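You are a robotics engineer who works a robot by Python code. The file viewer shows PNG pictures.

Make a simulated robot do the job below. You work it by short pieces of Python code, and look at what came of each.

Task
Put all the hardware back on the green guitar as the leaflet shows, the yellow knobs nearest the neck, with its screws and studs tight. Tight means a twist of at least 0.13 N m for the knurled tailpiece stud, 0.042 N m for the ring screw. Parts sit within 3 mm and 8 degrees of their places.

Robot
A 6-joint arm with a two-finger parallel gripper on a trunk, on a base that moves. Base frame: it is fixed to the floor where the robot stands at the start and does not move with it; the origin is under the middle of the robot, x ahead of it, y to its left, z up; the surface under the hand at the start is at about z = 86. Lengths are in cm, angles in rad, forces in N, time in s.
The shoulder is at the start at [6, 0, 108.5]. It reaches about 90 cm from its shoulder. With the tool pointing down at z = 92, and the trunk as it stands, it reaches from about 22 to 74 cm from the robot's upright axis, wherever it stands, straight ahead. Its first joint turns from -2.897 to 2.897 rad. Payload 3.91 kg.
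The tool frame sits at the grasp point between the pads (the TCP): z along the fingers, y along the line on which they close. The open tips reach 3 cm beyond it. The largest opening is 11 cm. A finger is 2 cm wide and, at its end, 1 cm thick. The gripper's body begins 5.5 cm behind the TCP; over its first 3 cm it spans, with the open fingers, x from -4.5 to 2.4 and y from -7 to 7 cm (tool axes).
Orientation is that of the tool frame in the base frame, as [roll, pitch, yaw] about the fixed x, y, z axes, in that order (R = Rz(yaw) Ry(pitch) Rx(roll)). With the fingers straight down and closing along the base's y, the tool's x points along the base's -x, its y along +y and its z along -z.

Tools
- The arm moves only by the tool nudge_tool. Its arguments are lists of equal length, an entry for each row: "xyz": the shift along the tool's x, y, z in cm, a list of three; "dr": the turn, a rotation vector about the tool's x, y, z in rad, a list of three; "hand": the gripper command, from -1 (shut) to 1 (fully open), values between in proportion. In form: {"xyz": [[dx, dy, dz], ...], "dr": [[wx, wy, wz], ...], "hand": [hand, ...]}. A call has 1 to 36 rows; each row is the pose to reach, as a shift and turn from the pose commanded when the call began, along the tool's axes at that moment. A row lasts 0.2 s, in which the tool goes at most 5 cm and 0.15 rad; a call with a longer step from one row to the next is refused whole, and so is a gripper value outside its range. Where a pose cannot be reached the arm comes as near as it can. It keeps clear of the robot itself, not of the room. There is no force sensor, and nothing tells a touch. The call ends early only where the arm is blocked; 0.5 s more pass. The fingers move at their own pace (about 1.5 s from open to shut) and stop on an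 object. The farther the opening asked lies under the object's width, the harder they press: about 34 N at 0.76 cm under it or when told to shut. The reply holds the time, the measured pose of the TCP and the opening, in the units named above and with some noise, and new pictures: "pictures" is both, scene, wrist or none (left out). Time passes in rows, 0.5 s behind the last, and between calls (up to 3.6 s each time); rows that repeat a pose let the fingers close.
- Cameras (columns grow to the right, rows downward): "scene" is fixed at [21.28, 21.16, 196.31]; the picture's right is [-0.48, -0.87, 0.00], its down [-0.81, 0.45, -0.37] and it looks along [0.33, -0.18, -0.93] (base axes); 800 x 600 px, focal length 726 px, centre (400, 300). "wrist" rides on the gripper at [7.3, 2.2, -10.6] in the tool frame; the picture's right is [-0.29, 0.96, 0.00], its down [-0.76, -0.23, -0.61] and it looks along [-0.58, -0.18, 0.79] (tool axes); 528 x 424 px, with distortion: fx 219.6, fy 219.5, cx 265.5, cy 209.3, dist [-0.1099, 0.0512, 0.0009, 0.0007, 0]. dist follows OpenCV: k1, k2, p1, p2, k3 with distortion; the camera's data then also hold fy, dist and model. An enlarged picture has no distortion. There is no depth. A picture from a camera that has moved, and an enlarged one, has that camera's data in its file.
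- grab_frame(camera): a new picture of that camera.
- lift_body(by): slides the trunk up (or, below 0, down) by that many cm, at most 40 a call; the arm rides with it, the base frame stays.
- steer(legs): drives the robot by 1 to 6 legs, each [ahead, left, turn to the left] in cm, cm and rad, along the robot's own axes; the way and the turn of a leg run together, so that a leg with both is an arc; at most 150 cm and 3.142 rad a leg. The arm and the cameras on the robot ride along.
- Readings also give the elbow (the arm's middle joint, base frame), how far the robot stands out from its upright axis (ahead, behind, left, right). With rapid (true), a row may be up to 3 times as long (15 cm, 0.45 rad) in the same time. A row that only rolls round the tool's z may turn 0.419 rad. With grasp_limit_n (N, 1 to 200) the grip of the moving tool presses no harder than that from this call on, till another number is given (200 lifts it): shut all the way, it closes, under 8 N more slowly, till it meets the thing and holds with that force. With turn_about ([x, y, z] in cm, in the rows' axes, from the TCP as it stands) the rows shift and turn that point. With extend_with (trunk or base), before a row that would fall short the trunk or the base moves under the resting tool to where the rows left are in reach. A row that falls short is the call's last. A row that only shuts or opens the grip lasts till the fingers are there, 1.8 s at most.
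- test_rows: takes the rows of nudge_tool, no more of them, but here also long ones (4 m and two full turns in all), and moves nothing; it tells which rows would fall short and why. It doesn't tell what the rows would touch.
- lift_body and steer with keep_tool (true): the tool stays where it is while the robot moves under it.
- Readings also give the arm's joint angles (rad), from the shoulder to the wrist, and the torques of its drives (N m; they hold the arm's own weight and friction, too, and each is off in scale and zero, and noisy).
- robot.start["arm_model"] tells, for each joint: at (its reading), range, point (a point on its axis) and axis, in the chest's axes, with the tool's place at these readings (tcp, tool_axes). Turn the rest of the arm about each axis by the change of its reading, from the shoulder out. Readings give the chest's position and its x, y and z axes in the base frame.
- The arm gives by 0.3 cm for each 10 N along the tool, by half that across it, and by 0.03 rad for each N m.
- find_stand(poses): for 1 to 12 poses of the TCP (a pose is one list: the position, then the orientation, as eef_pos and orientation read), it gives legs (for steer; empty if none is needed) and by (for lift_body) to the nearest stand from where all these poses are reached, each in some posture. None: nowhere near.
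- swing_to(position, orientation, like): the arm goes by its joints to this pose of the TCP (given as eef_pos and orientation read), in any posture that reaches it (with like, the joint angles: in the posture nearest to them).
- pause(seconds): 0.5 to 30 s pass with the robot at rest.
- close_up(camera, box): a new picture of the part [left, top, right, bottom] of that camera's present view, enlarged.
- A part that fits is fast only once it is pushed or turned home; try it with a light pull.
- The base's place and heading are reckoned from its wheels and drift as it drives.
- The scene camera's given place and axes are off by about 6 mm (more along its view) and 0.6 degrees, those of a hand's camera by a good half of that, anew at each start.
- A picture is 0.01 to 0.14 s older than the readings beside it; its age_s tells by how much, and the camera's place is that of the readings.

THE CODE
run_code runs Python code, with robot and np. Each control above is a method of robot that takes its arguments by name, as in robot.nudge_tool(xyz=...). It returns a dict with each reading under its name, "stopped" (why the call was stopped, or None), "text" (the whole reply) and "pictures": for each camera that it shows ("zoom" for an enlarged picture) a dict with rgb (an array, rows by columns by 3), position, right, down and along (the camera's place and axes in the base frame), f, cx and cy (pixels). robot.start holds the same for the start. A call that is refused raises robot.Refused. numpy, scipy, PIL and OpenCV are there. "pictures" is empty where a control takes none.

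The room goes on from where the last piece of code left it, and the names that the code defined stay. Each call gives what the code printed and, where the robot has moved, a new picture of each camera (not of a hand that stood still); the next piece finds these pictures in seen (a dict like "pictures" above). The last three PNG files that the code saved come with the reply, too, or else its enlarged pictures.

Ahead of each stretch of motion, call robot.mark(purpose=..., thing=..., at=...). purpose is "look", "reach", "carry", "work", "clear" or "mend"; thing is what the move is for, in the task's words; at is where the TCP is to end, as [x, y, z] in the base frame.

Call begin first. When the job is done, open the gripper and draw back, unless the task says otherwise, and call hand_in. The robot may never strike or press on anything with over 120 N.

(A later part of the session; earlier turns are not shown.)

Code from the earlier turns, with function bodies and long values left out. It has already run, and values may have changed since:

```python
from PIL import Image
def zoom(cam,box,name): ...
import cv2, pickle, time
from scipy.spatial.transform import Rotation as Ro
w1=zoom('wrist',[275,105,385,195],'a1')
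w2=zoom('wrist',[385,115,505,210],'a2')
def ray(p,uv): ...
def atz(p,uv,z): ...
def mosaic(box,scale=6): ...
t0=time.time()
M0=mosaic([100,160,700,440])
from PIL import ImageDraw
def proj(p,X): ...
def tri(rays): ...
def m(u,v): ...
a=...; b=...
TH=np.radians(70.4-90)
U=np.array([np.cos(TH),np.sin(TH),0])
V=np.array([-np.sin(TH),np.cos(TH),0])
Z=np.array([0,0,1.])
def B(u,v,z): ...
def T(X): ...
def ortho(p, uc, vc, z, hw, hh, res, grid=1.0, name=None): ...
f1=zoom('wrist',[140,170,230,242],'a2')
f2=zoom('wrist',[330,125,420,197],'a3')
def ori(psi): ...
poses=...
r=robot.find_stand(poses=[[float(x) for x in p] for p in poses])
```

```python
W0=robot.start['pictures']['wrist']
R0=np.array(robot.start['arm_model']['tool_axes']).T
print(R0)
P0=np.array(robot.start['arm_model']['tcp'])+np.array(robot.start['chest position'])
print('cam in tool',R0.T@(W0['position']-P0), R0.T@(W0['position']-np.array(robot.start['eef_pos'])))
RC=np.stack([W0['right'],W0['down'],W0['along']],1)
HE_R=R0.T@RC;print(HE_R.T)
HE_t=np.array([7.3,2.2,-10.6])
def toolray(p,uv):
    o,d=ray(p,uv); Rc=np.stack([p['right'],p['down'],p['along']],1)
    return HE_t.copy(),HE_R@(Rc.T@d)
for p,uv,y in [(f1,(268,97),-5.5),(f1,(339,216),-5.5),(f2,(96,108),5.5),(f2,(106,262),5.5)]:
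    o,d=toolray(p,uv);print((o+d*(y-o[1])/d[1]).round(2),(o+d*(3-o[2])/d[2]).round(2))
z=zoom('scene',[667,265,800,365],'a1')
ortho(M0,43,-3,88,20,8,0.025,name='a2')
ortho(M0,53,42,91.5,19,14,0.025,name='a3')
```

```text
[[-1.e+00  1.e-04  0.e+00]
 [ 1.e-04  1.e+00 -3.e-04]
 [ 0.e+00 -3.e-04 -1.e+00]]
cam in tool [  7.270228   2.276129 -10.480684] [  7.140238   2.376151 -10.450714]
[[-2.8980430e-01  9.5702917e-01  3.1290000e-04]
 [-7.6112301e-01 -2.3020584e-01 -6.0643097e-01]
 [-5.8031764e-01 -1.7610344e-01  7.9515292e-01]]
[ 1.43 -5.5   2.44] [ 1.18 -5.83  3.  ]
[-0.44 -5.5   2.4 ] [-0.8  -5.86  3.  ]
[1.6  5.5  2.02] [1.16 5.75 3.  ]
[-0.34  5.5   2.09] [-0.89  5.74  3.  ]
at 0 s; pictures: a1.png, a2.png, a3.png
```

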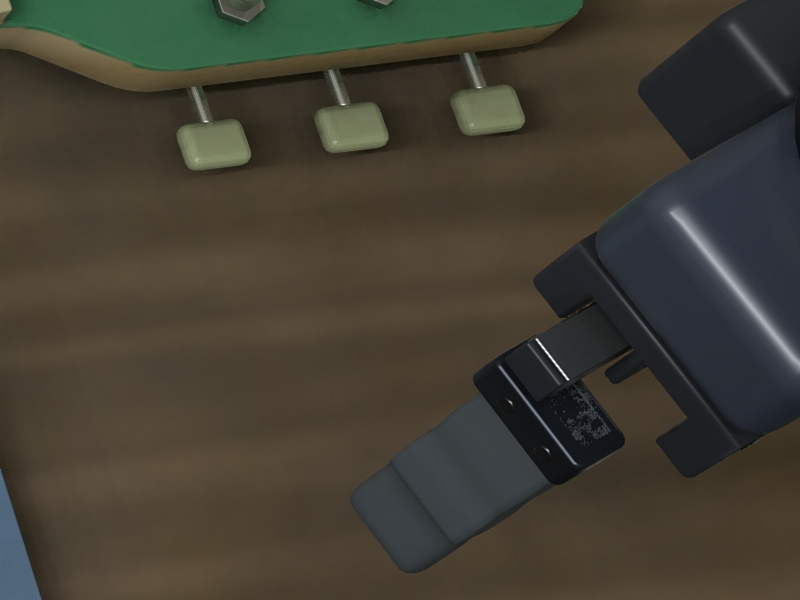

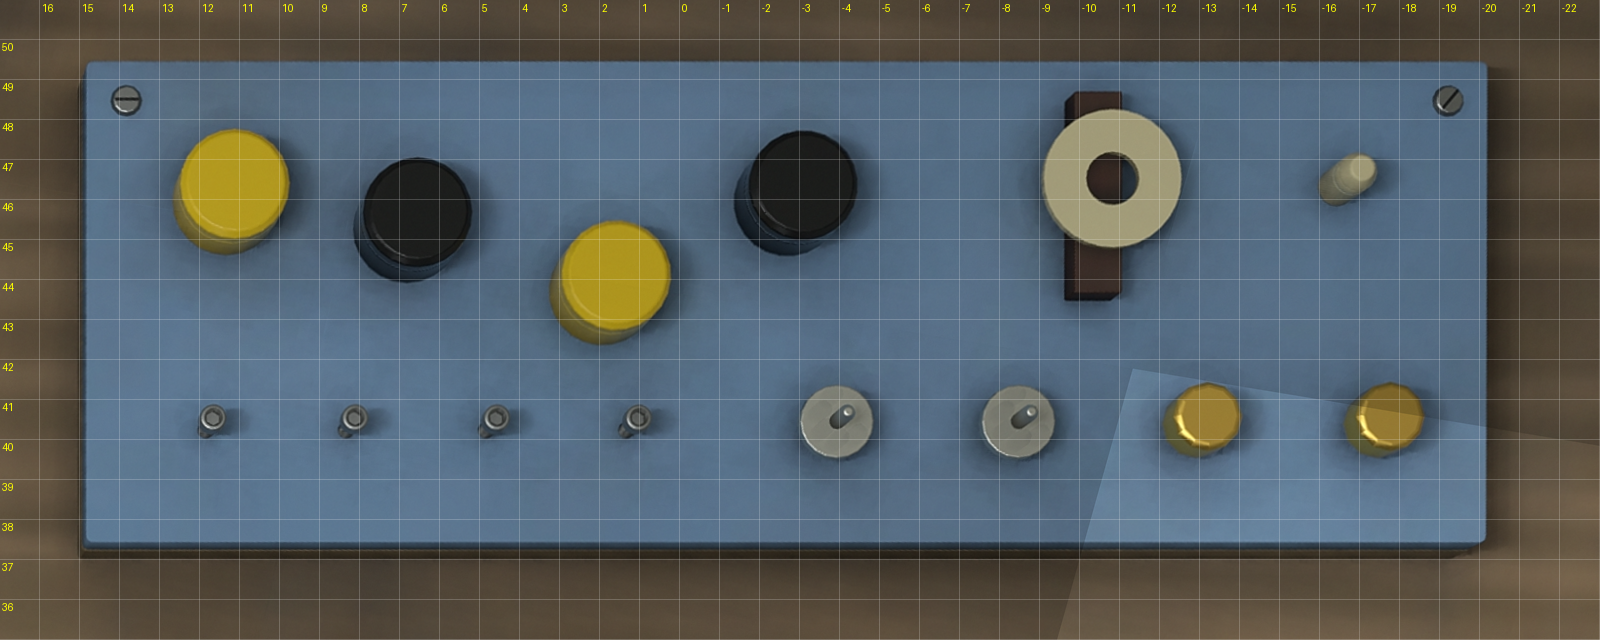

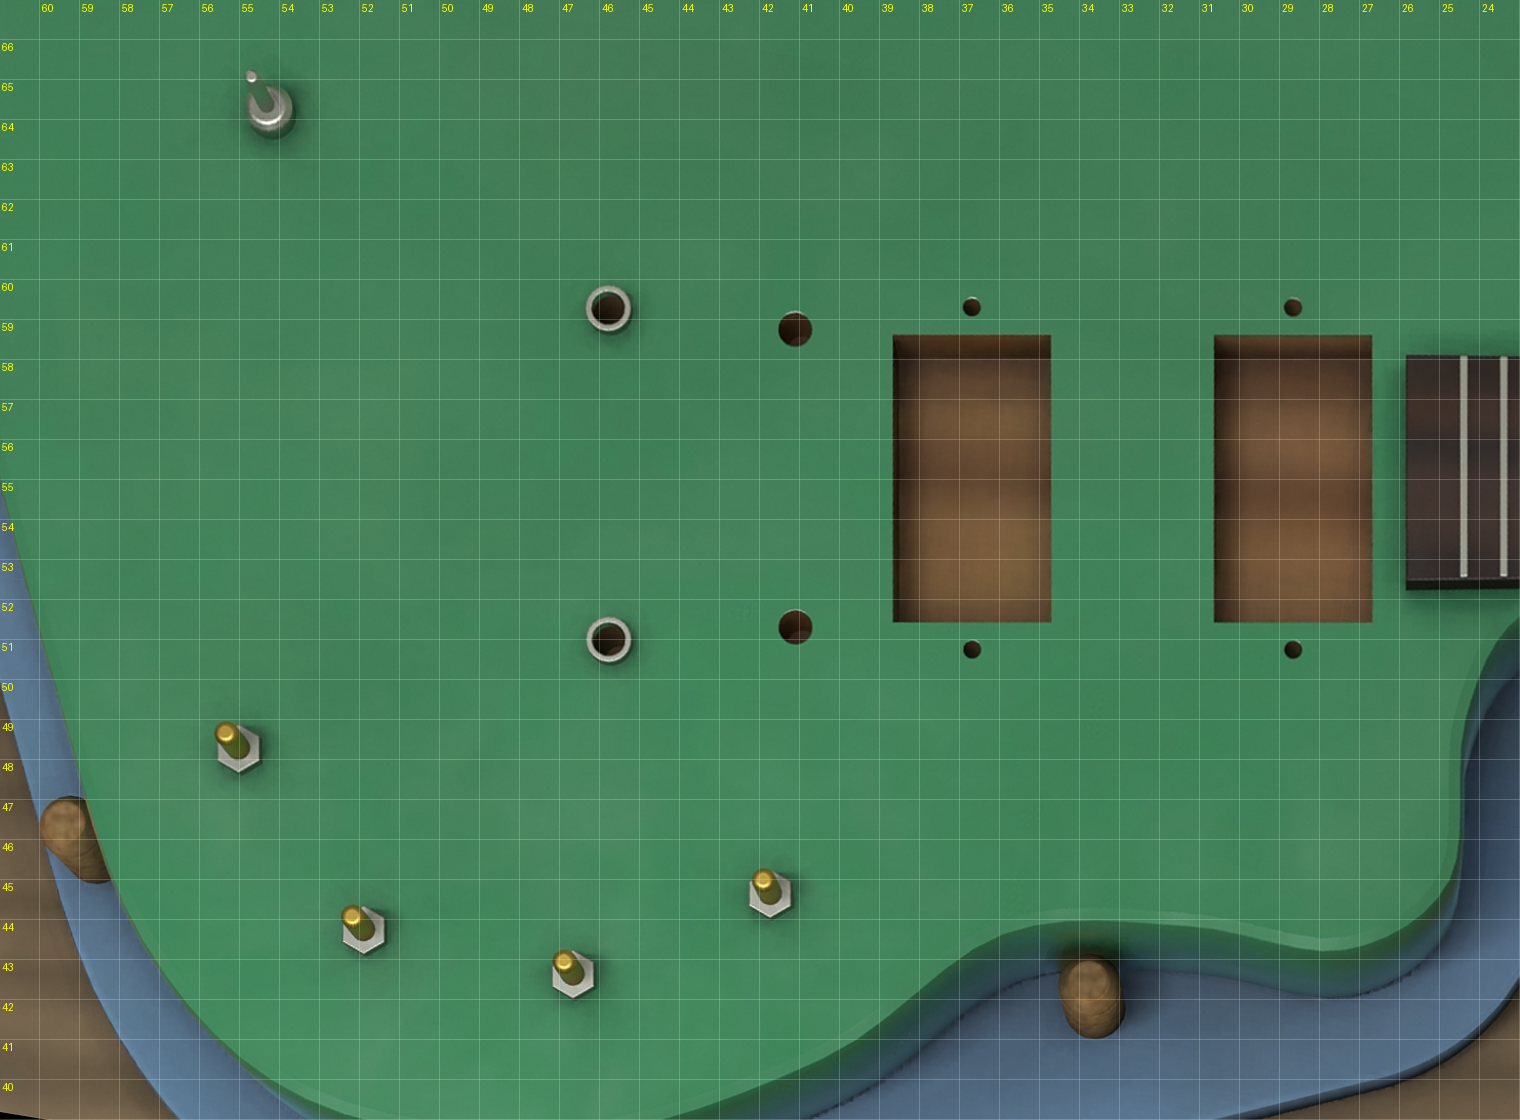

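```python
LOG=[]
def rd(r):
    LOG.append({k:v for k,v in r.items() if k not in('pictures','text')})
    return r
robot.mark(purpose='reach',thing='chrome pickup',at=[40.1,-25.2,112.9])
r=rd(robot.steer(legs=[[14.6,9.5,0.0]]))
print(r['text'])
print({a:b for a,b in r['pictures']['scene'].items() if a!='rgb'})
p=robot.grab_frame(camera='wrist')['pictures']['wrist']
print({a:b for a,b in p.items() if a!='rgb'})
```

```text
t: 1.7
eef_pos: [40.52, -25.02, 112.8]
orientation: [3.14, 0.0, 3.141]
grip_width: 11.0
joint angles: [1.054, 0.298, 0.0, 1.511, 0.0, 1.332, -1.054]
joint torques: [-0.05, -11.98, -0.49, -7.02, -0.02, 0.03, 0.02]
elbow: [24.83, 3.07, 144.3]
trunk travel left (down, up): [-52.5, 6.5]
robot x, y, heading: [14.68, 9.93, 0.002]
stands out: [30.9, 29.6, 29.6, 41.6]
chest position: [14.73, 9.5, 108.48]
chest axes: [[1.0, 0.0009, -0.0002], [-0.0009, 1.0, 0.0002], [0.0002, -0.0002, 1.0]]
{'position': array([ 21.28,  21.16, 196.31]), 'right': array([-0.4847, -0.8747,  0.    ]), 'down': array([-0.8115,  0.4497, -0.3731]), 'along': array([ 0.3263, -0.1808, -0.9278]), 'f': 726.1, 'cx': 400.0, 'cy': 300.0, 'age_s': 0.12}
{'position': array([ 33.34, -22.71, 123.24]), 'right': array([ 2.897e-01,  9.571e-01, -5.000e-04]), 'down': array([ 0.7601, -0.2298,  0.6079]), 'along': array([ 0.5816, -0.1765, -0.7941]), 'f': 219.6, 'cx': 265.5, 'cy': 209.3, 'fy': 219.5, 'dist': array([-0.1099,  0.0512,  0.0009,  0.0007,  0.    ]), 'model': 'radial', 'age_s': 0.124}
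at 2 s; pictures: scene, wrist
```

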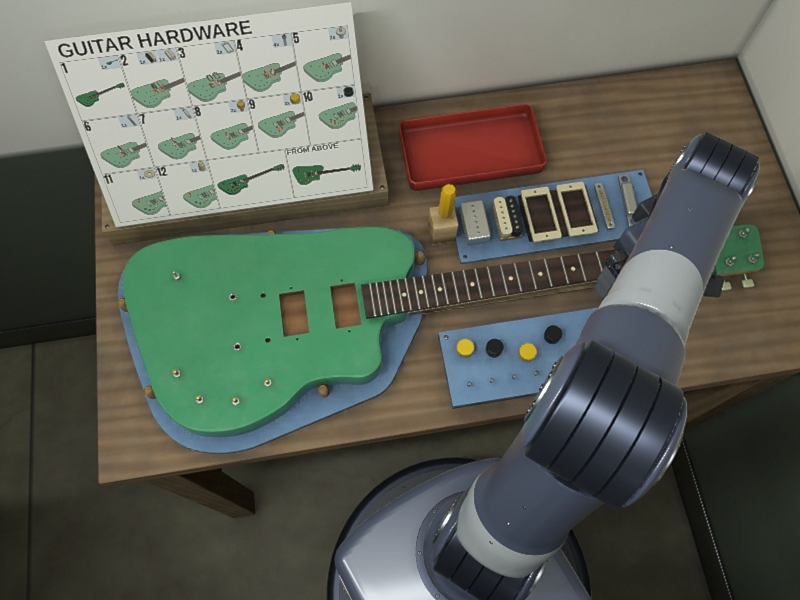

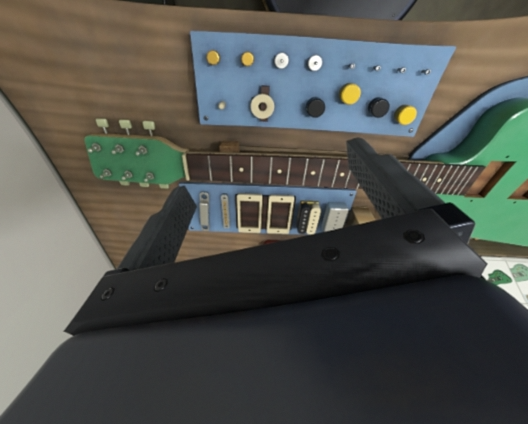

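```python
def wmos(region=(0,0,528,270),scale=6):
    base=robot.grab_frame(camera='wrist')['pictures']['wrist']
    f=219.6*scale
    l,t,rr,b=region
    K=np.array([[base['f'],0,base['cx']],[0,base['fy'],base['cy']],[0,0,1]])
    e=np.array([[l,t],[rr,t],[l,b],[rr,b],[(l+rr)/2,t],[(l+rr)/2,b],[l,(t+b)/2],[rr,(t+b)/2]],float)
    n=cv2.undistortPoints(e[:,None],K,np.array(base['dist']))[:,0]
    x0,y0=n.min(0);x1,y1=n.max(0)
    W=int((x1-x0)*f);H=int((y1-y0)*f);cx=-x0*f;cy=-y0*f
    Kn=np.array([[f,0,cx],[0,f,cy],[0,0,1]])
    mx,my=cv2.initUndistortRectifyMap(K,np.array(base['dist']),None,Kn,(W,H),cv2.CV_32FC1)
    low=cv2.remap(base['rgb'],mx,my,cv2.INTER_LINEAR,borderMode=cv2.BORDER_REPLICATE)
    out=low.copy()
    tw=int(528/scale);th=int(424/scale)
    xs=np.linspace(l,rr-tw,max(1,int(np.ceil((rr-l-tw)/(tw-5)))+1)).round().astype(int)
    ys=np.linspace(t,b-th,max(1,int(np.ceil((b-t-th)/(th-5)))+1)).round().astype(int)
    for y in ys:
        for x in xs:
            p=robot.close_up(camera='wrist',box=[int(x),int(y),int(x+tw),int(y+th)])['pictures']['zoom']
            s=f/p['f'];h,w=p['rgb'].shape[:2]
            ox=cx-s*p['cx'];oy=cy-s*p['cy']
            X0=max(0,int(np.ceil(ox))+2);Y0=max(0,int(np.ceil(oy))+2);X1=min(W,int(ox+s*w)-2);Y1=min(H,int(oy+s*h)-2)
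            if X1<=X0 or Y1<=Y0: continue
            M=np.array([[s,0,ox+0.5*(s-1)-X0],[0,s,oy+0.5*(s-1)-Y0]])
            im=cv2.warpAffine(p['rgb'],M,(X1-X0,Y1-Y0),flags=cv2.INTER_CUBIC,borderMode=cv2.BORDER_REPLICATE).astype(np.float32)
            g=(low[Y0:Y1,X0:X1].mean()+1)/(im.mean()+1)
            out[Y0:Y1,X0:X1]=np.clip(im*g,0,255)
    q={k:base[k] for k in('position','right','down','along')}
    q.update(rgb=out,f=f,cx=cx,cy=cy,reading=LOG[-1])
    return q
PIC={}
t0=time.time();PIC['w1']=wmos();print(time.time()-t0,PIC['w1']['rgb'].shape)
def show(p,name='a1',box=None,maxw=1600,gamma=1.0):
    im=p['rgb']
    if box is not None: im=im[max(0,box[1]):box[3],max(0,box[0]):box[2]]
    if gamma!=1: im=(255*(im/255.)**gamma).astype(np.uint8)
    s=min(maxw/im.shape[1],1200/im.shape[0])
    Image.fromarray(im).resize((int(im.shape[1]*s),int(im.shape[0]*s)),Image.LANCZOS).save(name+'.png');return s
print(show(PIC['w1']))
z=zoom('scene',[580,170,740,290],'a2')
```

```text
27.712474822998047 (1717, 3304, 3)
0.48426150121065376
at 2 s; pictures: a1.png, a2.png
```

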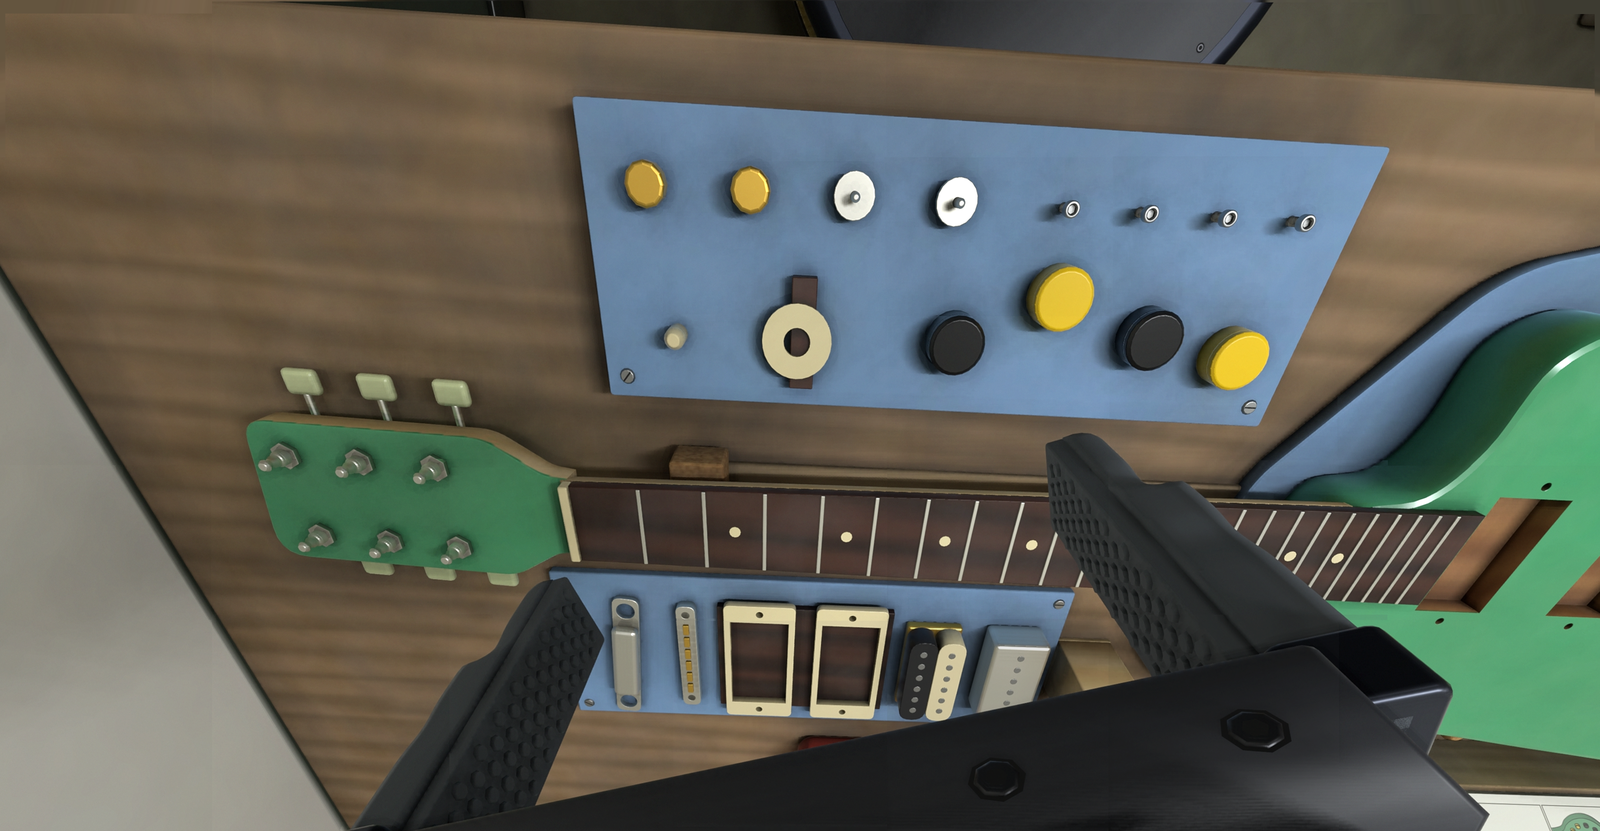

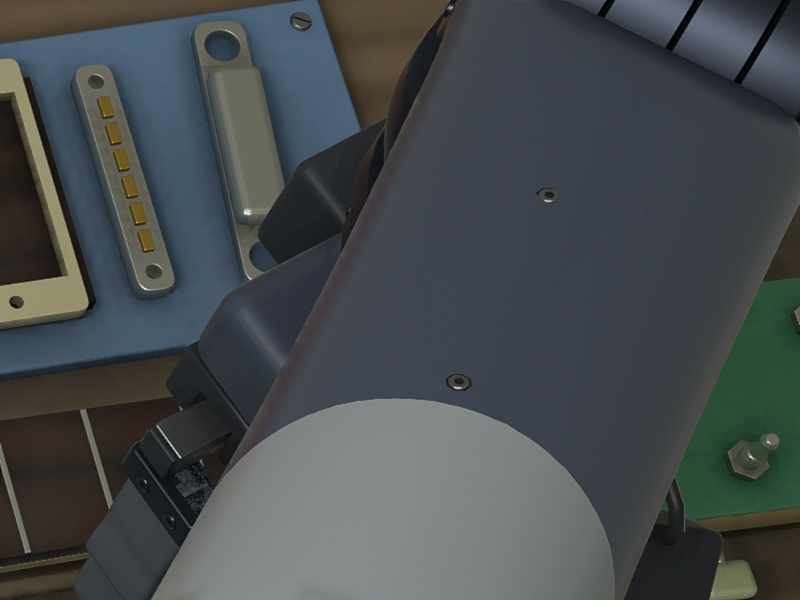

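```python
from scipy.ndimage import map_coordinates, gaussian_filter1d
from scipy.optimize import least_squares
RT=np.stack([U,V,Z])   # base -> table frame
def toT(p):
    q=dict(p)
    for k in('position','right','down','along'): q[k]=RT@np.array(p[k],float)
    Rm=np.stack([q['right'],q['down'],q['along']],1);u_,_,vt=np.linalg.svd(Rm);Rm=u_@vt
    q['right'],q['down'],q['along']=Rm.T
    q['R0']=Rm.copy();q['t0']=q['position'].copy()
    return q
PIC['s0']=toT(M0);PIC['w1']=toT(PIC['w1'])
for k,w in (('w0a',w1),('w0b',w2)): PIC[k]=toT(w)
def ortho(p,uc,vc,z,hw,hh,res,grid=1.0,name=None,gamma=1.0):
    W=int(round(2*hw/res));H=int(round(2*hh/res))
    vv=vc+hw-(np.arange(W)+.5)*res; uu=uc+hh-(np.arange(H)+.5)*res
    X=np.stack(np.broadcast_arrays(uu[:,None],vv[None,:],z),-1)
    q=proj(p,X.reshape(-1,3)).reshape(H,W,2).astype(np.float32)-0.5
    im=cv2.remap(p['rgb'],q[...,0],q[...,1],cv2.INTER_CUBIC)
    if gamma!=1: im=(255*(im/255.)**gamma).astype(np.uint8)
    if grid:
        im=Image.fromarray(im);d=ImageDraw.Draw(im,'RGBA')
        for v in np.arange(np.ceil((vc-hw)/grid)*grid,vc+hw,grid):
            x=(vc+hw-v)/res-.5;d.line([x,0,x,H],fill=(255,255,255,50));d.text((x+2,2),'%g'%round(v,2),fill=(255,255,0,255))
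        for u in np.arange(np.ceil((uc-hh)/grid)*grid,uc+hh,grid):
            y=(uc+hh-u)/res-.5;d.line([0,y,W,y],fill=(255,255,255,50));d.text((2,y+2),'%g'%round(u,2),fill=(255,255,0,255))
        im=np.array(im)
    if name: Image.fromarray(im).save(name+'.png')
    return im
def samp(p,X):
    q=proj(p,X.reshape(-1,3))-0.5
    sh=X.shape[:-1]
    o=cv2.remap(p['rgb'],q[:,0].reshape(sh).astype(np.float32),q[:,1].reshape(sh).astype(np.float32),cv2.INTER_CUBIC)
    return o.astype(float)
CH={'l':np.array([.33,.34,.33]),'d':-np.array([.33,.34,.33]),'y':np.array([.5,.5,-1.]),'r':np.array([1,0,-1.]),'ng':np.array([1,-1.,0]),'dg':np.array([0,-1.,0])}
def fitc(p,c,r,pol,search=0.3,band=None,fixr=False,arc=None):
    c=np.array(c,float);w=CH[pol]
    if search>0:
        res=max(r/10,0.015);k=int(round((r+min(0.5*r,0.15))/res));hs=k+int(search/res)
        g=(np.arange(-hs,hs+1))*res
        X=np.stack(np.broadcast_arrays(c[0]+g[:,None],c[1]+g[None,:],c[2]),-1)
        im=(samp(p,X)@w).astype(np.float32)
        kk=np.arange(-k,k+1)*res;rr=np.hypot(kk[:,None],kk[None,:]);bw=min(0.5*r,0.15)
        a=((rr<r)&(rr>r-bw)).astype(float);b=((rr>=r)&(rr<r+bw)).astype(float)
        sc=cv2.matchTemplate(im,(a/a.sum()-b/b.sum()).astype(np.float32),cv2.TM_CCORR)
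        i,j=np.unravel_index(sc.argmax(),sc.shape);c[0]+=g[i+k];c[1]+=g[j+k]
    band=band or min(0.4*r,0.12)
    th=np.linspace(0,2*np.pi,90,endpoint=False) if arc is None else np.radians(np.linspace(arc[0],arc[1],90))
    r0=r
    for it in range(2):
        rs=r+np.linspace(-band,band,41)
        X=np.stack(np.broadcast_arrays(c[0]+np.cos(th)[:,None]*rs,c[1]+np.sin(th)[:,None]*rs,c[2]),-1)
        s=samp(p,X)@w
        gq=-gaussian_filter1d(s,2.5,axis=1,order=1,mode='nearest')
        j=gq[:,2:-2].argmax(1)+2;n=np.arange(len(th))
        y0,y1,y2=gq[n,j-1],gq[n,j],gq[n,j+1];dj=np.clip(0.5*(y0-y2)/np.minimum(y0-2*y1+y2,-1e-9),-1,1)
        re=rs[0]+(j+dj)*(rs[1]-rs[0]);pts=c[:2]+re[:,None]*np.stack([np.cos(th),np.sin(th)],1)
        ok=y1>0.25*np.percentile(y1,75)
        if ok.sum()<10: return None
        f=lambda x:np.linalg.norm(pts[ok]-x[:2],axis=1)-(r0 if fixr else x[2])
        x=least_squares(f,[c[0],c[1],r],loss='cauchy',f_scale=0.008).x
        c[:2]=x[:2];r=r0 if fixr else x[2];e=np.abs(f(x))
    return dict(c=c,r=r,inl=float((e<0.018).sum()/len(th)),con=float(np.median(y1)*6.3))
F={}
def addF(n,uv,z0,z,r,pol,grp):
    o=PIC['s0']['t0'];X=np.array([uv[0],uv[1],z0]);X=o+(X-o)*(z-o[2])/(z0-o[2])
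    F[n]=dict(X=X,r=r,pol=pol,grp=grp,on=True)
nm=lambda x,y:(51-y*.025,17-x*.025);fm=lambda x,y:(74.5-y*.025,15-x*.025);gt=lambda x,y:(67-y*.025,61-x*.025)
addF('nmsL',nm(126,100),88,88,.37,'r','nms');addF('nmsR',nm(1448,100),88,88,.37,'r','nms')
addF('washer',nm(1112,178),88,89,1.72,'y','washer')
addF('Y1',nm(235,184),88,89.6,1.35,'y','knob');addF('Y2',nm(617,275),88,89.6,1.35,'y','knob')
for i,x in enumerate((213,355,497,638)): addF('scr%d'%i,nm(x,418),88,89.4,.31,'r','scr')
for i,x in enumerate((837,1018)): addF('post%d'%i,nm(x,421),88,88.3,.9,'r','post')
for i,x in enumerate((1208,1391)): addF('stud%d'%i,nm(x,415),88,89.2,.8,'y','stud')
for n,xy in (('fmsL',(268,528)),('fmsR',(1571,528)),('fmsRR',(1572,111))): addF(n,fm(*xy),89,87,.37,'r','fms')
for i,y in enumerate((369,329,288,248,207,167)):
    addF('chp%d'%i,fm(391,y),89,89.3,.24,'d','chp');addF('crp%d'%i,fm(578,y),89,89.3,.24,'d','zp');addF('bkp%d'%i,fm(655,y),89,89.3,.24,'l','zp')
for n,xy in (('rAf',(832,128)),('rAn',(832,467)),('rBf',(1079,128)),('rBn',(1078,467))): addF(n,fm(*xy),89,88.2,.25,'d','ring')
for n,xy in (('brf',(1270,158)),('brn',(1270,452))): addF(n,fm(*xy),89,88,.27,'d','br')
for n,xy in (('hBf',(972,307)),('hBn',(972,649)),('hNf',(1293,307)),('hNn',(1293,649))): addF(n,gt(*xy),91.5,91.5,.225,'dg','top')
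for n,xy in (('hPf',(795,329)),('hPn',(795,627))): addF(n,gt(*xy),91.5,91.5,.42,'dg','top')
for n,xy in (('hTf',(608,308)),('hTn',(608,639))): addF(n,gt(*xy),91.5,91.6,.42,'d','bush')
for i,xy in enumerate(((912,404),(962,396),(1019,387),(1117,373),(1232,355),(1321,342),(1419,326),(1529,310))):
    X=atz(PIC['s0'],m(*xy),92.3);addF('dot%d'%i,X[:2],92.3,92.3,.33,'l','dot')
OBS={}
def detect(k,names=None,search=0.3,sheet='a1',mininl=0.5,verbose=True):
    p=PIC[k];H,W=p['rgb'].shape[:2];tiles=[];OBS.setdefault(k,{})
    for n,f in F.items():
        if (names is None and not f['on']) or (names is not None and n not in names): continue
        if (f['X']-p['position'])@p['along']<3: continue
        q=proj(p,f['X'])
        if not(15<q[0]<W-15 and 15<q[1]<H-15): continue
        r=fitc(p,f['X'],f['r'],f['pol'],search)
        OBS[k].pop(n,None)
        if r is None: continue
        good=r['inl']>=mininl and r['con']>6 and abs(r['r']-f['r'])<0.04+0.05*f['r']
        if good: OBS[k][n]=dict(q=proj(p,r['c']),r=r['r'],inl=r['inl'])
        if good or verbose:
            hw=f['r']*1.3+.1;im=Image.fromarray(ortho(p,*r['c'],hw,hw,hw/60,grid=0));d=ImageDraw.Draw(im);rr=r['r']/hw*60
            d.ellipse([59.5-rr,59.5-rr,59.5+rr,59.5+rr],outline=(0,255,255) if good else (255,0,0));d.text((1,1),'%s %.3f %.1f'%(n,r['r'],r['inl']),fill=(255,255,0));tiles.append(im)
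    if sheet and tiles:
        nc=10;S=Image.new('RGB',(120*nc,120*((len(tiles)+nc-1)//nc)))
        for i,t in enumerate(tiles): S.paste(t,(120*(i%nc),120*(i//nc)))
        S.save(sheet+'.png')
    return len(OBS[k])
print(detect('s0',sheet='a1',search=.2))
for n,o in OBS['s0'].items(): F[n]['X']=atz(PIC['s0'],o['q'],F[n]['X'][2]);F[n]['r']=o['r']
ortho(PIC['w1'],55,0,88,28,20,0.04,name='a2')
```

```text
56
at 2 s; pictures: a1.png, a2.png
```

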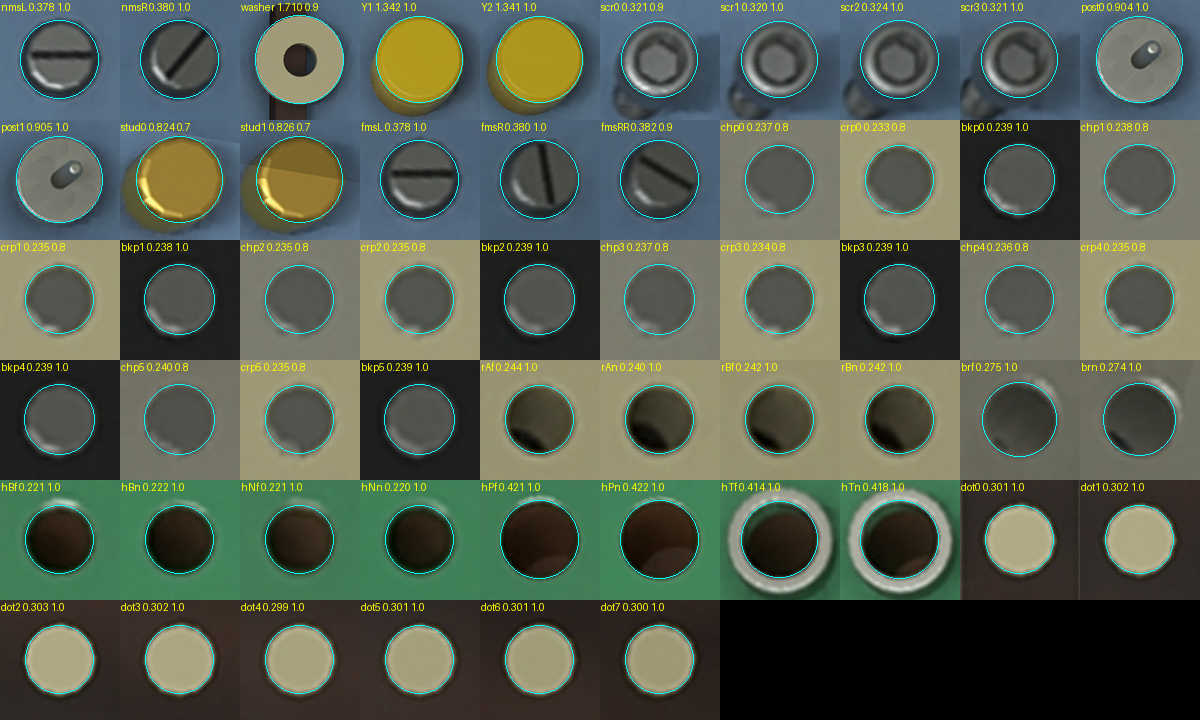

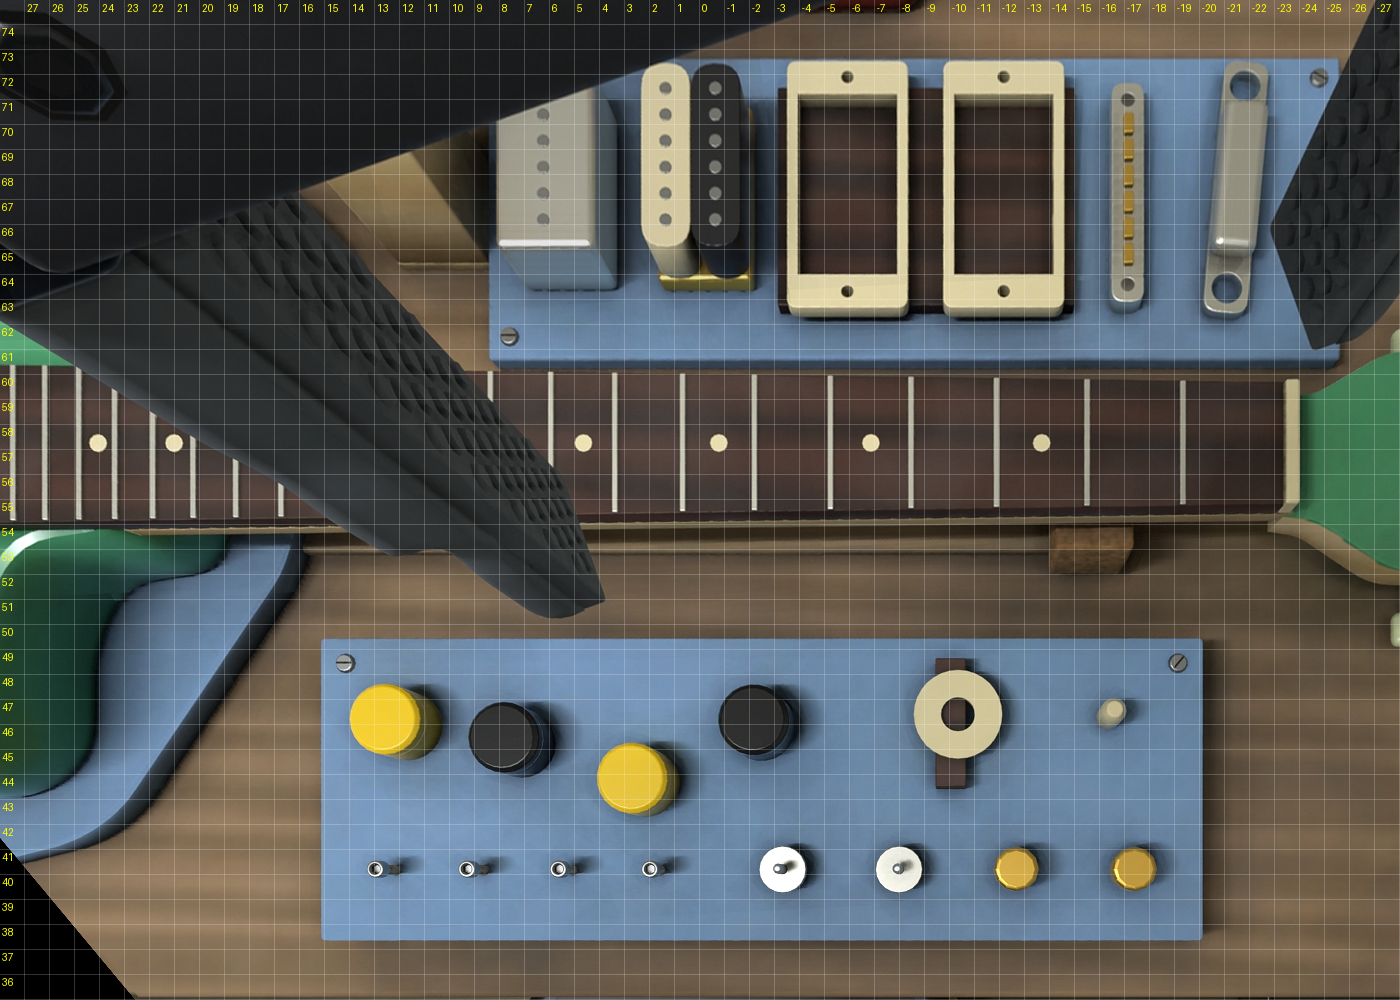

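```python
from scipy.sparse import lil_matrix
HEc=np.zeros(6)   # correction of the reported wrist camera, in its own axes
def setpose(p,Rm,t): p['position']=np.array(t);p['right'],p['down'],p['along']=Rm.T
def camR(p): return np.stack([p['right'],p['down'],p['along']],1)
def posefrom(k,x,he):
    p=PIC[k];Rm=p['R0'];t=p['t0']
    if k[0]=='w': t=t+Rm@he[:3];Rm=Rm@Ro.from_rotvec(he[3:]).as_matrix()
    return Ro.from_rotvec(x[3:]).as_matrix()@Rm,t+x[:3]
def sig(k):
    if k[0]=='s': return np.array([.7,.7,1.2,.01,.01,.01])
    if k.startswith('w0'): return np.array([.4,.4,.08,.0015,.0015,.004])
    return np.array([.08,.08,.08,.0015,.0015,.0015])
def BA(verbose=True):
    global HEc
    ks=[k for k in OBS if len(OBS[k])>=1];ns=sorted({n for k in ks for n in OBS[k]});gs=sorted({F[n]['grp'] for n in ns})
    ni={n:i for i,n in enumerate(ns)};gi=np.array([gs.index(F[n]['grp']) for n in ns])
    o1=6;o2=o1+6*len(ks);o3=o2+2*len(ns)
    zg=np.array([np.mean([F[n]['X'][2] for n in ns if F[n]['grp']==g]) for g in gs])
    x0=np.concatenate([HEc]+[PIC[k].get('dx',np.zeros(6)) for k in ks]+[F[n]['X'][:2] for n in ns]+[zg])
    dat=[(np.array([ni[n] for n in OBS[k]]),np.array([o['q'] for o in OBS[k].values()])) for k in ks]
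    def res(x,parts=False):
        X=np.column_stack([x[o2:o3].reshape(-1,2),x[o3:][gi]]);out=[];pr=[x[:6]/np.array([.35,.35,.35,.006,.006,.006]),(x[o3:]-zg)/2.]
        for j,k in enumerate(ks):
            d=x[o1+6*j:o1+6*j+6];Rm,t=posefrom(k,d,x[:6]);p=PIC[k];idx,q=dat[j]
            c=(X[idx]-t)@Rm
            e=(c[:,:2]-(q-[p['cx'],p['cy']])/p['f']*c[:,2:])
            s=np.hypot(0.008,0.5*c[:,2:]/p['f'])
            out.append(e if parts else (e/s).ravel());pr.append(d/sig(k))
        if parts: return out
        e=np.concatenate(out);e=e/(1+(e/2.5)**2)**0.25
        return np.concatenate([e]+pr)
    r=least_squares(res,x0,method='lm',x_scale='jac');x=r.x;HEc=x[:6].copy()
    for n in ns: F[n]['X']=np.array([*x[o2+2*ni[n]:o2+2*ni[n]+2],x[o3+gi[ni[n]]]])
    for j,(k,e) in enumerate(zip(ks,res(x,True))):
        d=x[o1+6*j:o1+6*j+6];PIC[k]['dx']=d.copy();setpose(PIC[k],*posefrom(k,d,HEc));en=np.linalg.norm(e,axis=1)
        if verbose: print(k,len(en),'med %.3f'%np.median(en),d[:3].round(3),d[3:].round(4),[(n,round(a,3)) for n,a in zip(OBS[k],en) if a>.04])
    sd=np.sqrt(np.diag(np.linalg.inv(r.jac.T@r.jac)))
    print('HE',HEc[:3].round(3),HEc[3:].round(4),'sd',sd[:6].round(4));print({g:round(z,3) for g,z in zip(gs,x[o3:])})
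vis=[n for n in F if n not in('dot2','dot3','chp5','hPf','hPn','hTf','hTn','hBn')]
print(detect('w1',vis,search=.5,sheet='a1'))
print(detect('w0a',['nmsR','washer','stud0','stud1'],search=.6,sheet='a2'),detect('w0b',['nmsL','Y1','scr0','scr1','scr2','scr3'],search=.6,sheet='a3'))
BA()
```

```text
47
4 6
s0 56 med 0.001 [0.373 0.355 0.657] [-0.0014  0.0062  0.0005] []
w1 47 med 0.002 [-0.02  -0.01   0.011] [ 0.0001 -0.     -0.0001] []
w0a 4 med 0.002 [ 0.185  0.069 -0.008] [ 0.     -0.0001  0.0005] []
w0b 6 med 0.003 [ 0.196  0.068 -0.007] [-0.0001  0.0001  0.0003] []
HE [-0.084 -0.122 -0.   ] [-0.0001  0.0006 -0.0004] sd [0.3219 0.3119 0.2998 0.0023 0.0031 0.0039]
{'br': np.float64(87.629), 'bush': np.float64(91.6), 'chp': np.float64(89.475), 'dot': np.float64(92.388), 'fms': np.float64(86.846), 'knob': np.float64(89.486), 'nms': np.float64(88.044), 'post': np.float64(88.939), 'ring': np.float64(88.043), 'scr': np.float64(89.301), 'stud': np.float64(89.404), 'top': np.float64(91.658), 'washer': np.float64(89.021), 'zp': np.float64(89.475)}
at 2 s; pictures: a1.png, a2.png, a3.png
```

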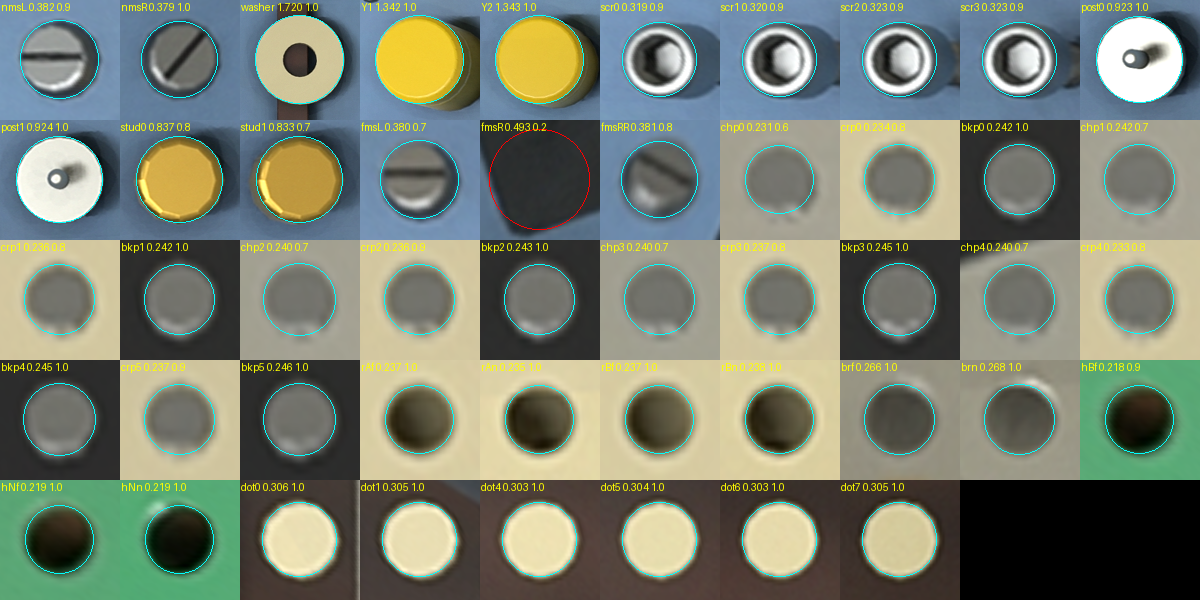

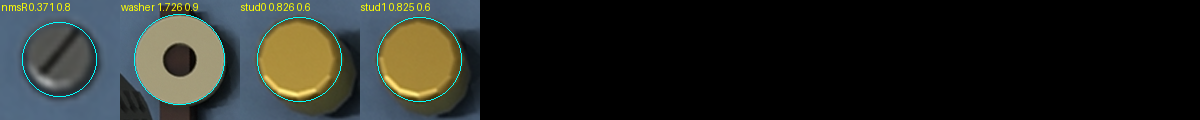

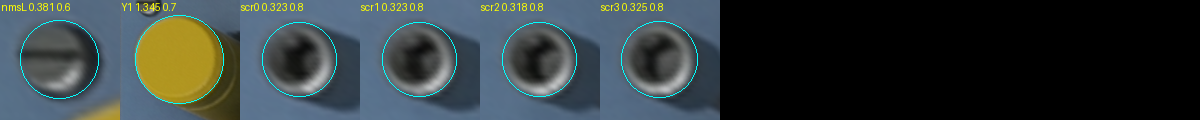

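```python
for n,f in F.items(): print(n,f['X'].round(2),round(f['r'],3),end=' | ')
print()
S=dict(PIC['s0']);S.update(f=726.1,cx=400,cy=300)
for nme,uv in [('tipA',(352,495)),('tipB',(410,572)),('railA',(535,280)),('railB',(690,476)),('bodyA',(597,240)),('bodyB',(745,435)),('bodyA2',(660,180)),('box1',(640,90)),('box2',(692,158)),('box3',(745,0))]:
    o,d=ray(S,(667+uv[0]/6.015,265+uv[1]/6.015));o=R0.T@(RT.T@o-P0-RT.T@np.array([.19,.07,0]));d=R0.T@RT.T@d
    print(nme,[(o+d*(y-o[1])/d[1]).round(1).tolist() for y in (6.5,4.5,2.5)])
ortho(PIC['s0'],67.5,10.6,100.6,4,4,0.01,name='a1')
ortho(PIC['s0'],67.5,10.6,91.9,4,4,0.01,name='a2')
ortho(PIC['w1'],66,5,86.75,9,5,0.015,name='a3')
```

```text
nmsL [48.32 14.02 88.04] 0.378 | nmsR [ 48.33 -19.17  88.04] 0.38 | washer [ 46.09 -10.4   89.02] 1.71 | Y1 [45.8  11.51 89.49] 1.342 | Y2 [43.55  2.05 89.49] 1.341 | scr0 [40.07 12.   89.3 ] 0.321 | scr1 [40.07  8.48 89.3 ] 0.32 | scr2 [40.07  4.96 89.3 ] 0.324 | scr3 [40.08  1.44 89.3 ] 0.321 | post0 [40.08 -3.59 88.94] 0.904 | post1 [40.08 -8.12 88.94] 0.905 | stud0 [ 40.09 -12.65  89.4 ] 0.824 | stud1 [ 40.09 -17.18  89.4 ] 0.826 | fmsL [62.1   8.1  86.85] 0.378 | fmsR [ 62.12 -25.29  86.85] 0.38 | fmsRR [ 72.79 -25.29  86.85] 0.382 | chp0 [64.92  5.48 89.48] 0.237 | crp0 [64.92  0.8  89.47] 0.233 | bkp0 [64.92 -1.1  89.47] 0.239 | chp1 [65.92  5.48 89.48] 0.238 | crp1 [65.93  0.8  89.47] 0.235 | bkp1 [65.93 -1.1  89.47] 0.238 | chp2 [66.93  5.48 89.48] 0.235 | crp2 [66.93  0.8  89.47] 0.235 | bkp2 [66.93 -1.1  89.47] 0.239 | chp3 [67.93  5.48 89.48] 0.237 | crp3 [67.94  0.8  89.47] 0.234 | bkp3 [67.94 -1.1  89.47] 0.239 | chp4 [68.94  5.48 89.48] 0.236 | crp4 [68.95  0.81 89.47] 0.235 | bkp4 [68.95 -1.1  89.47] 0.239 | chp5 [69.95  5.48 89.48] 0.24 | crp5 [69.95  0.81 89.47] 0.235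 | bkp5 [69.95 -1.1  89.47] 0.239 | rAf [71.71 -5.98 88.04] 0.244 | rAn [63.16 -5.98 88.04] 0.24 | rBf [ 71.72 -12.22  88.04] 0.242 | rBn [ 63.17 -12.22  88.04] 0.242 | brf [ 71.17 -17.24  87.63] 0.275 | brn [ 63.72 -17.24  87.63] 0.274 | hBf [59.11 36.96 91.66] 0.221 | hBn [50.56 36.95 91.66] 0.222 | hNf [59.11 28.91 91.66] 0.221 | hNn [50.56 28.9  91.66] 0.22 | hPf [58.55 41.38 91.66] 0.421 | hPn [51.11 41.38 91.66] 0.422 | hTf [59.11 46.07 91.6 ] 0.414 | hTn [50.83 46.07 91.6 ] 0.418 | dot0 [54.85 19.68 92.39] 0.301 | dot1 [54.85 17.02 92.39] 0.302 | dot2 [54.85 14.03 92.39] 0.303 | dot3 [54.86  8.86 92.39] 0.302 | dot4 [54.86  2.71 92.39] 0.299 | dot5 [54.86 -2.03 92.39] 0.301 | dot6 [54.87 -7.34 92.39] 0.301 | dot7 [ 54.87 -13.31  92.39] 0.3 | 
tipA [[-0.5, 6.5, 2.7], [-0.7, 4.5, 6.2], [-0.9, 2.5, 9.7]]
tipB [[1.4, 6.5, 2.7], [1.3, 4.5, 6.2], [1.2, 2.5, 9.7]]
railA [[-1.7, 6.5, -7.3], [-1.9, 4.5, -4.2], [-2.1, 2.5, -1.1]]
railB [[2.8, 6.5, -7.3], [2.7, 4.5, -4.2], [2.7, 2.5, -1.1]]
bodyA [[-1.6, 6.5, -9.6], [-1.8, 4.5, -6.6], [-2.0, 2.5, -3.6]]
bodyB [[2.7, 6.5, -9.5], [2.6, 4.5, -6.4], [2.6, 2.5, -3.4]]
bodyA2 [[-1.7, 6.5, -12.2], [-1.9, 4.5, -9.3], [-2.2, 2.5, -6.4]]
box1 [[-3.1, 6.5, -13.4], [-3.4, 4.5, -10.5], [-3.7, 2.5, -7.7]]
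box2 [[-1.7, 6.5, -13.3], [-1.9, 4.5, -10.4], [-2.1, 2.5, -7.6]]
box3 [[-3.2, 6.5, -17.1], [-3.5, 4.5, -14.4], [-3.8, 2.5, -11.7]]
at 2 s; pictures: a1.png, a2.png, a3.png
```

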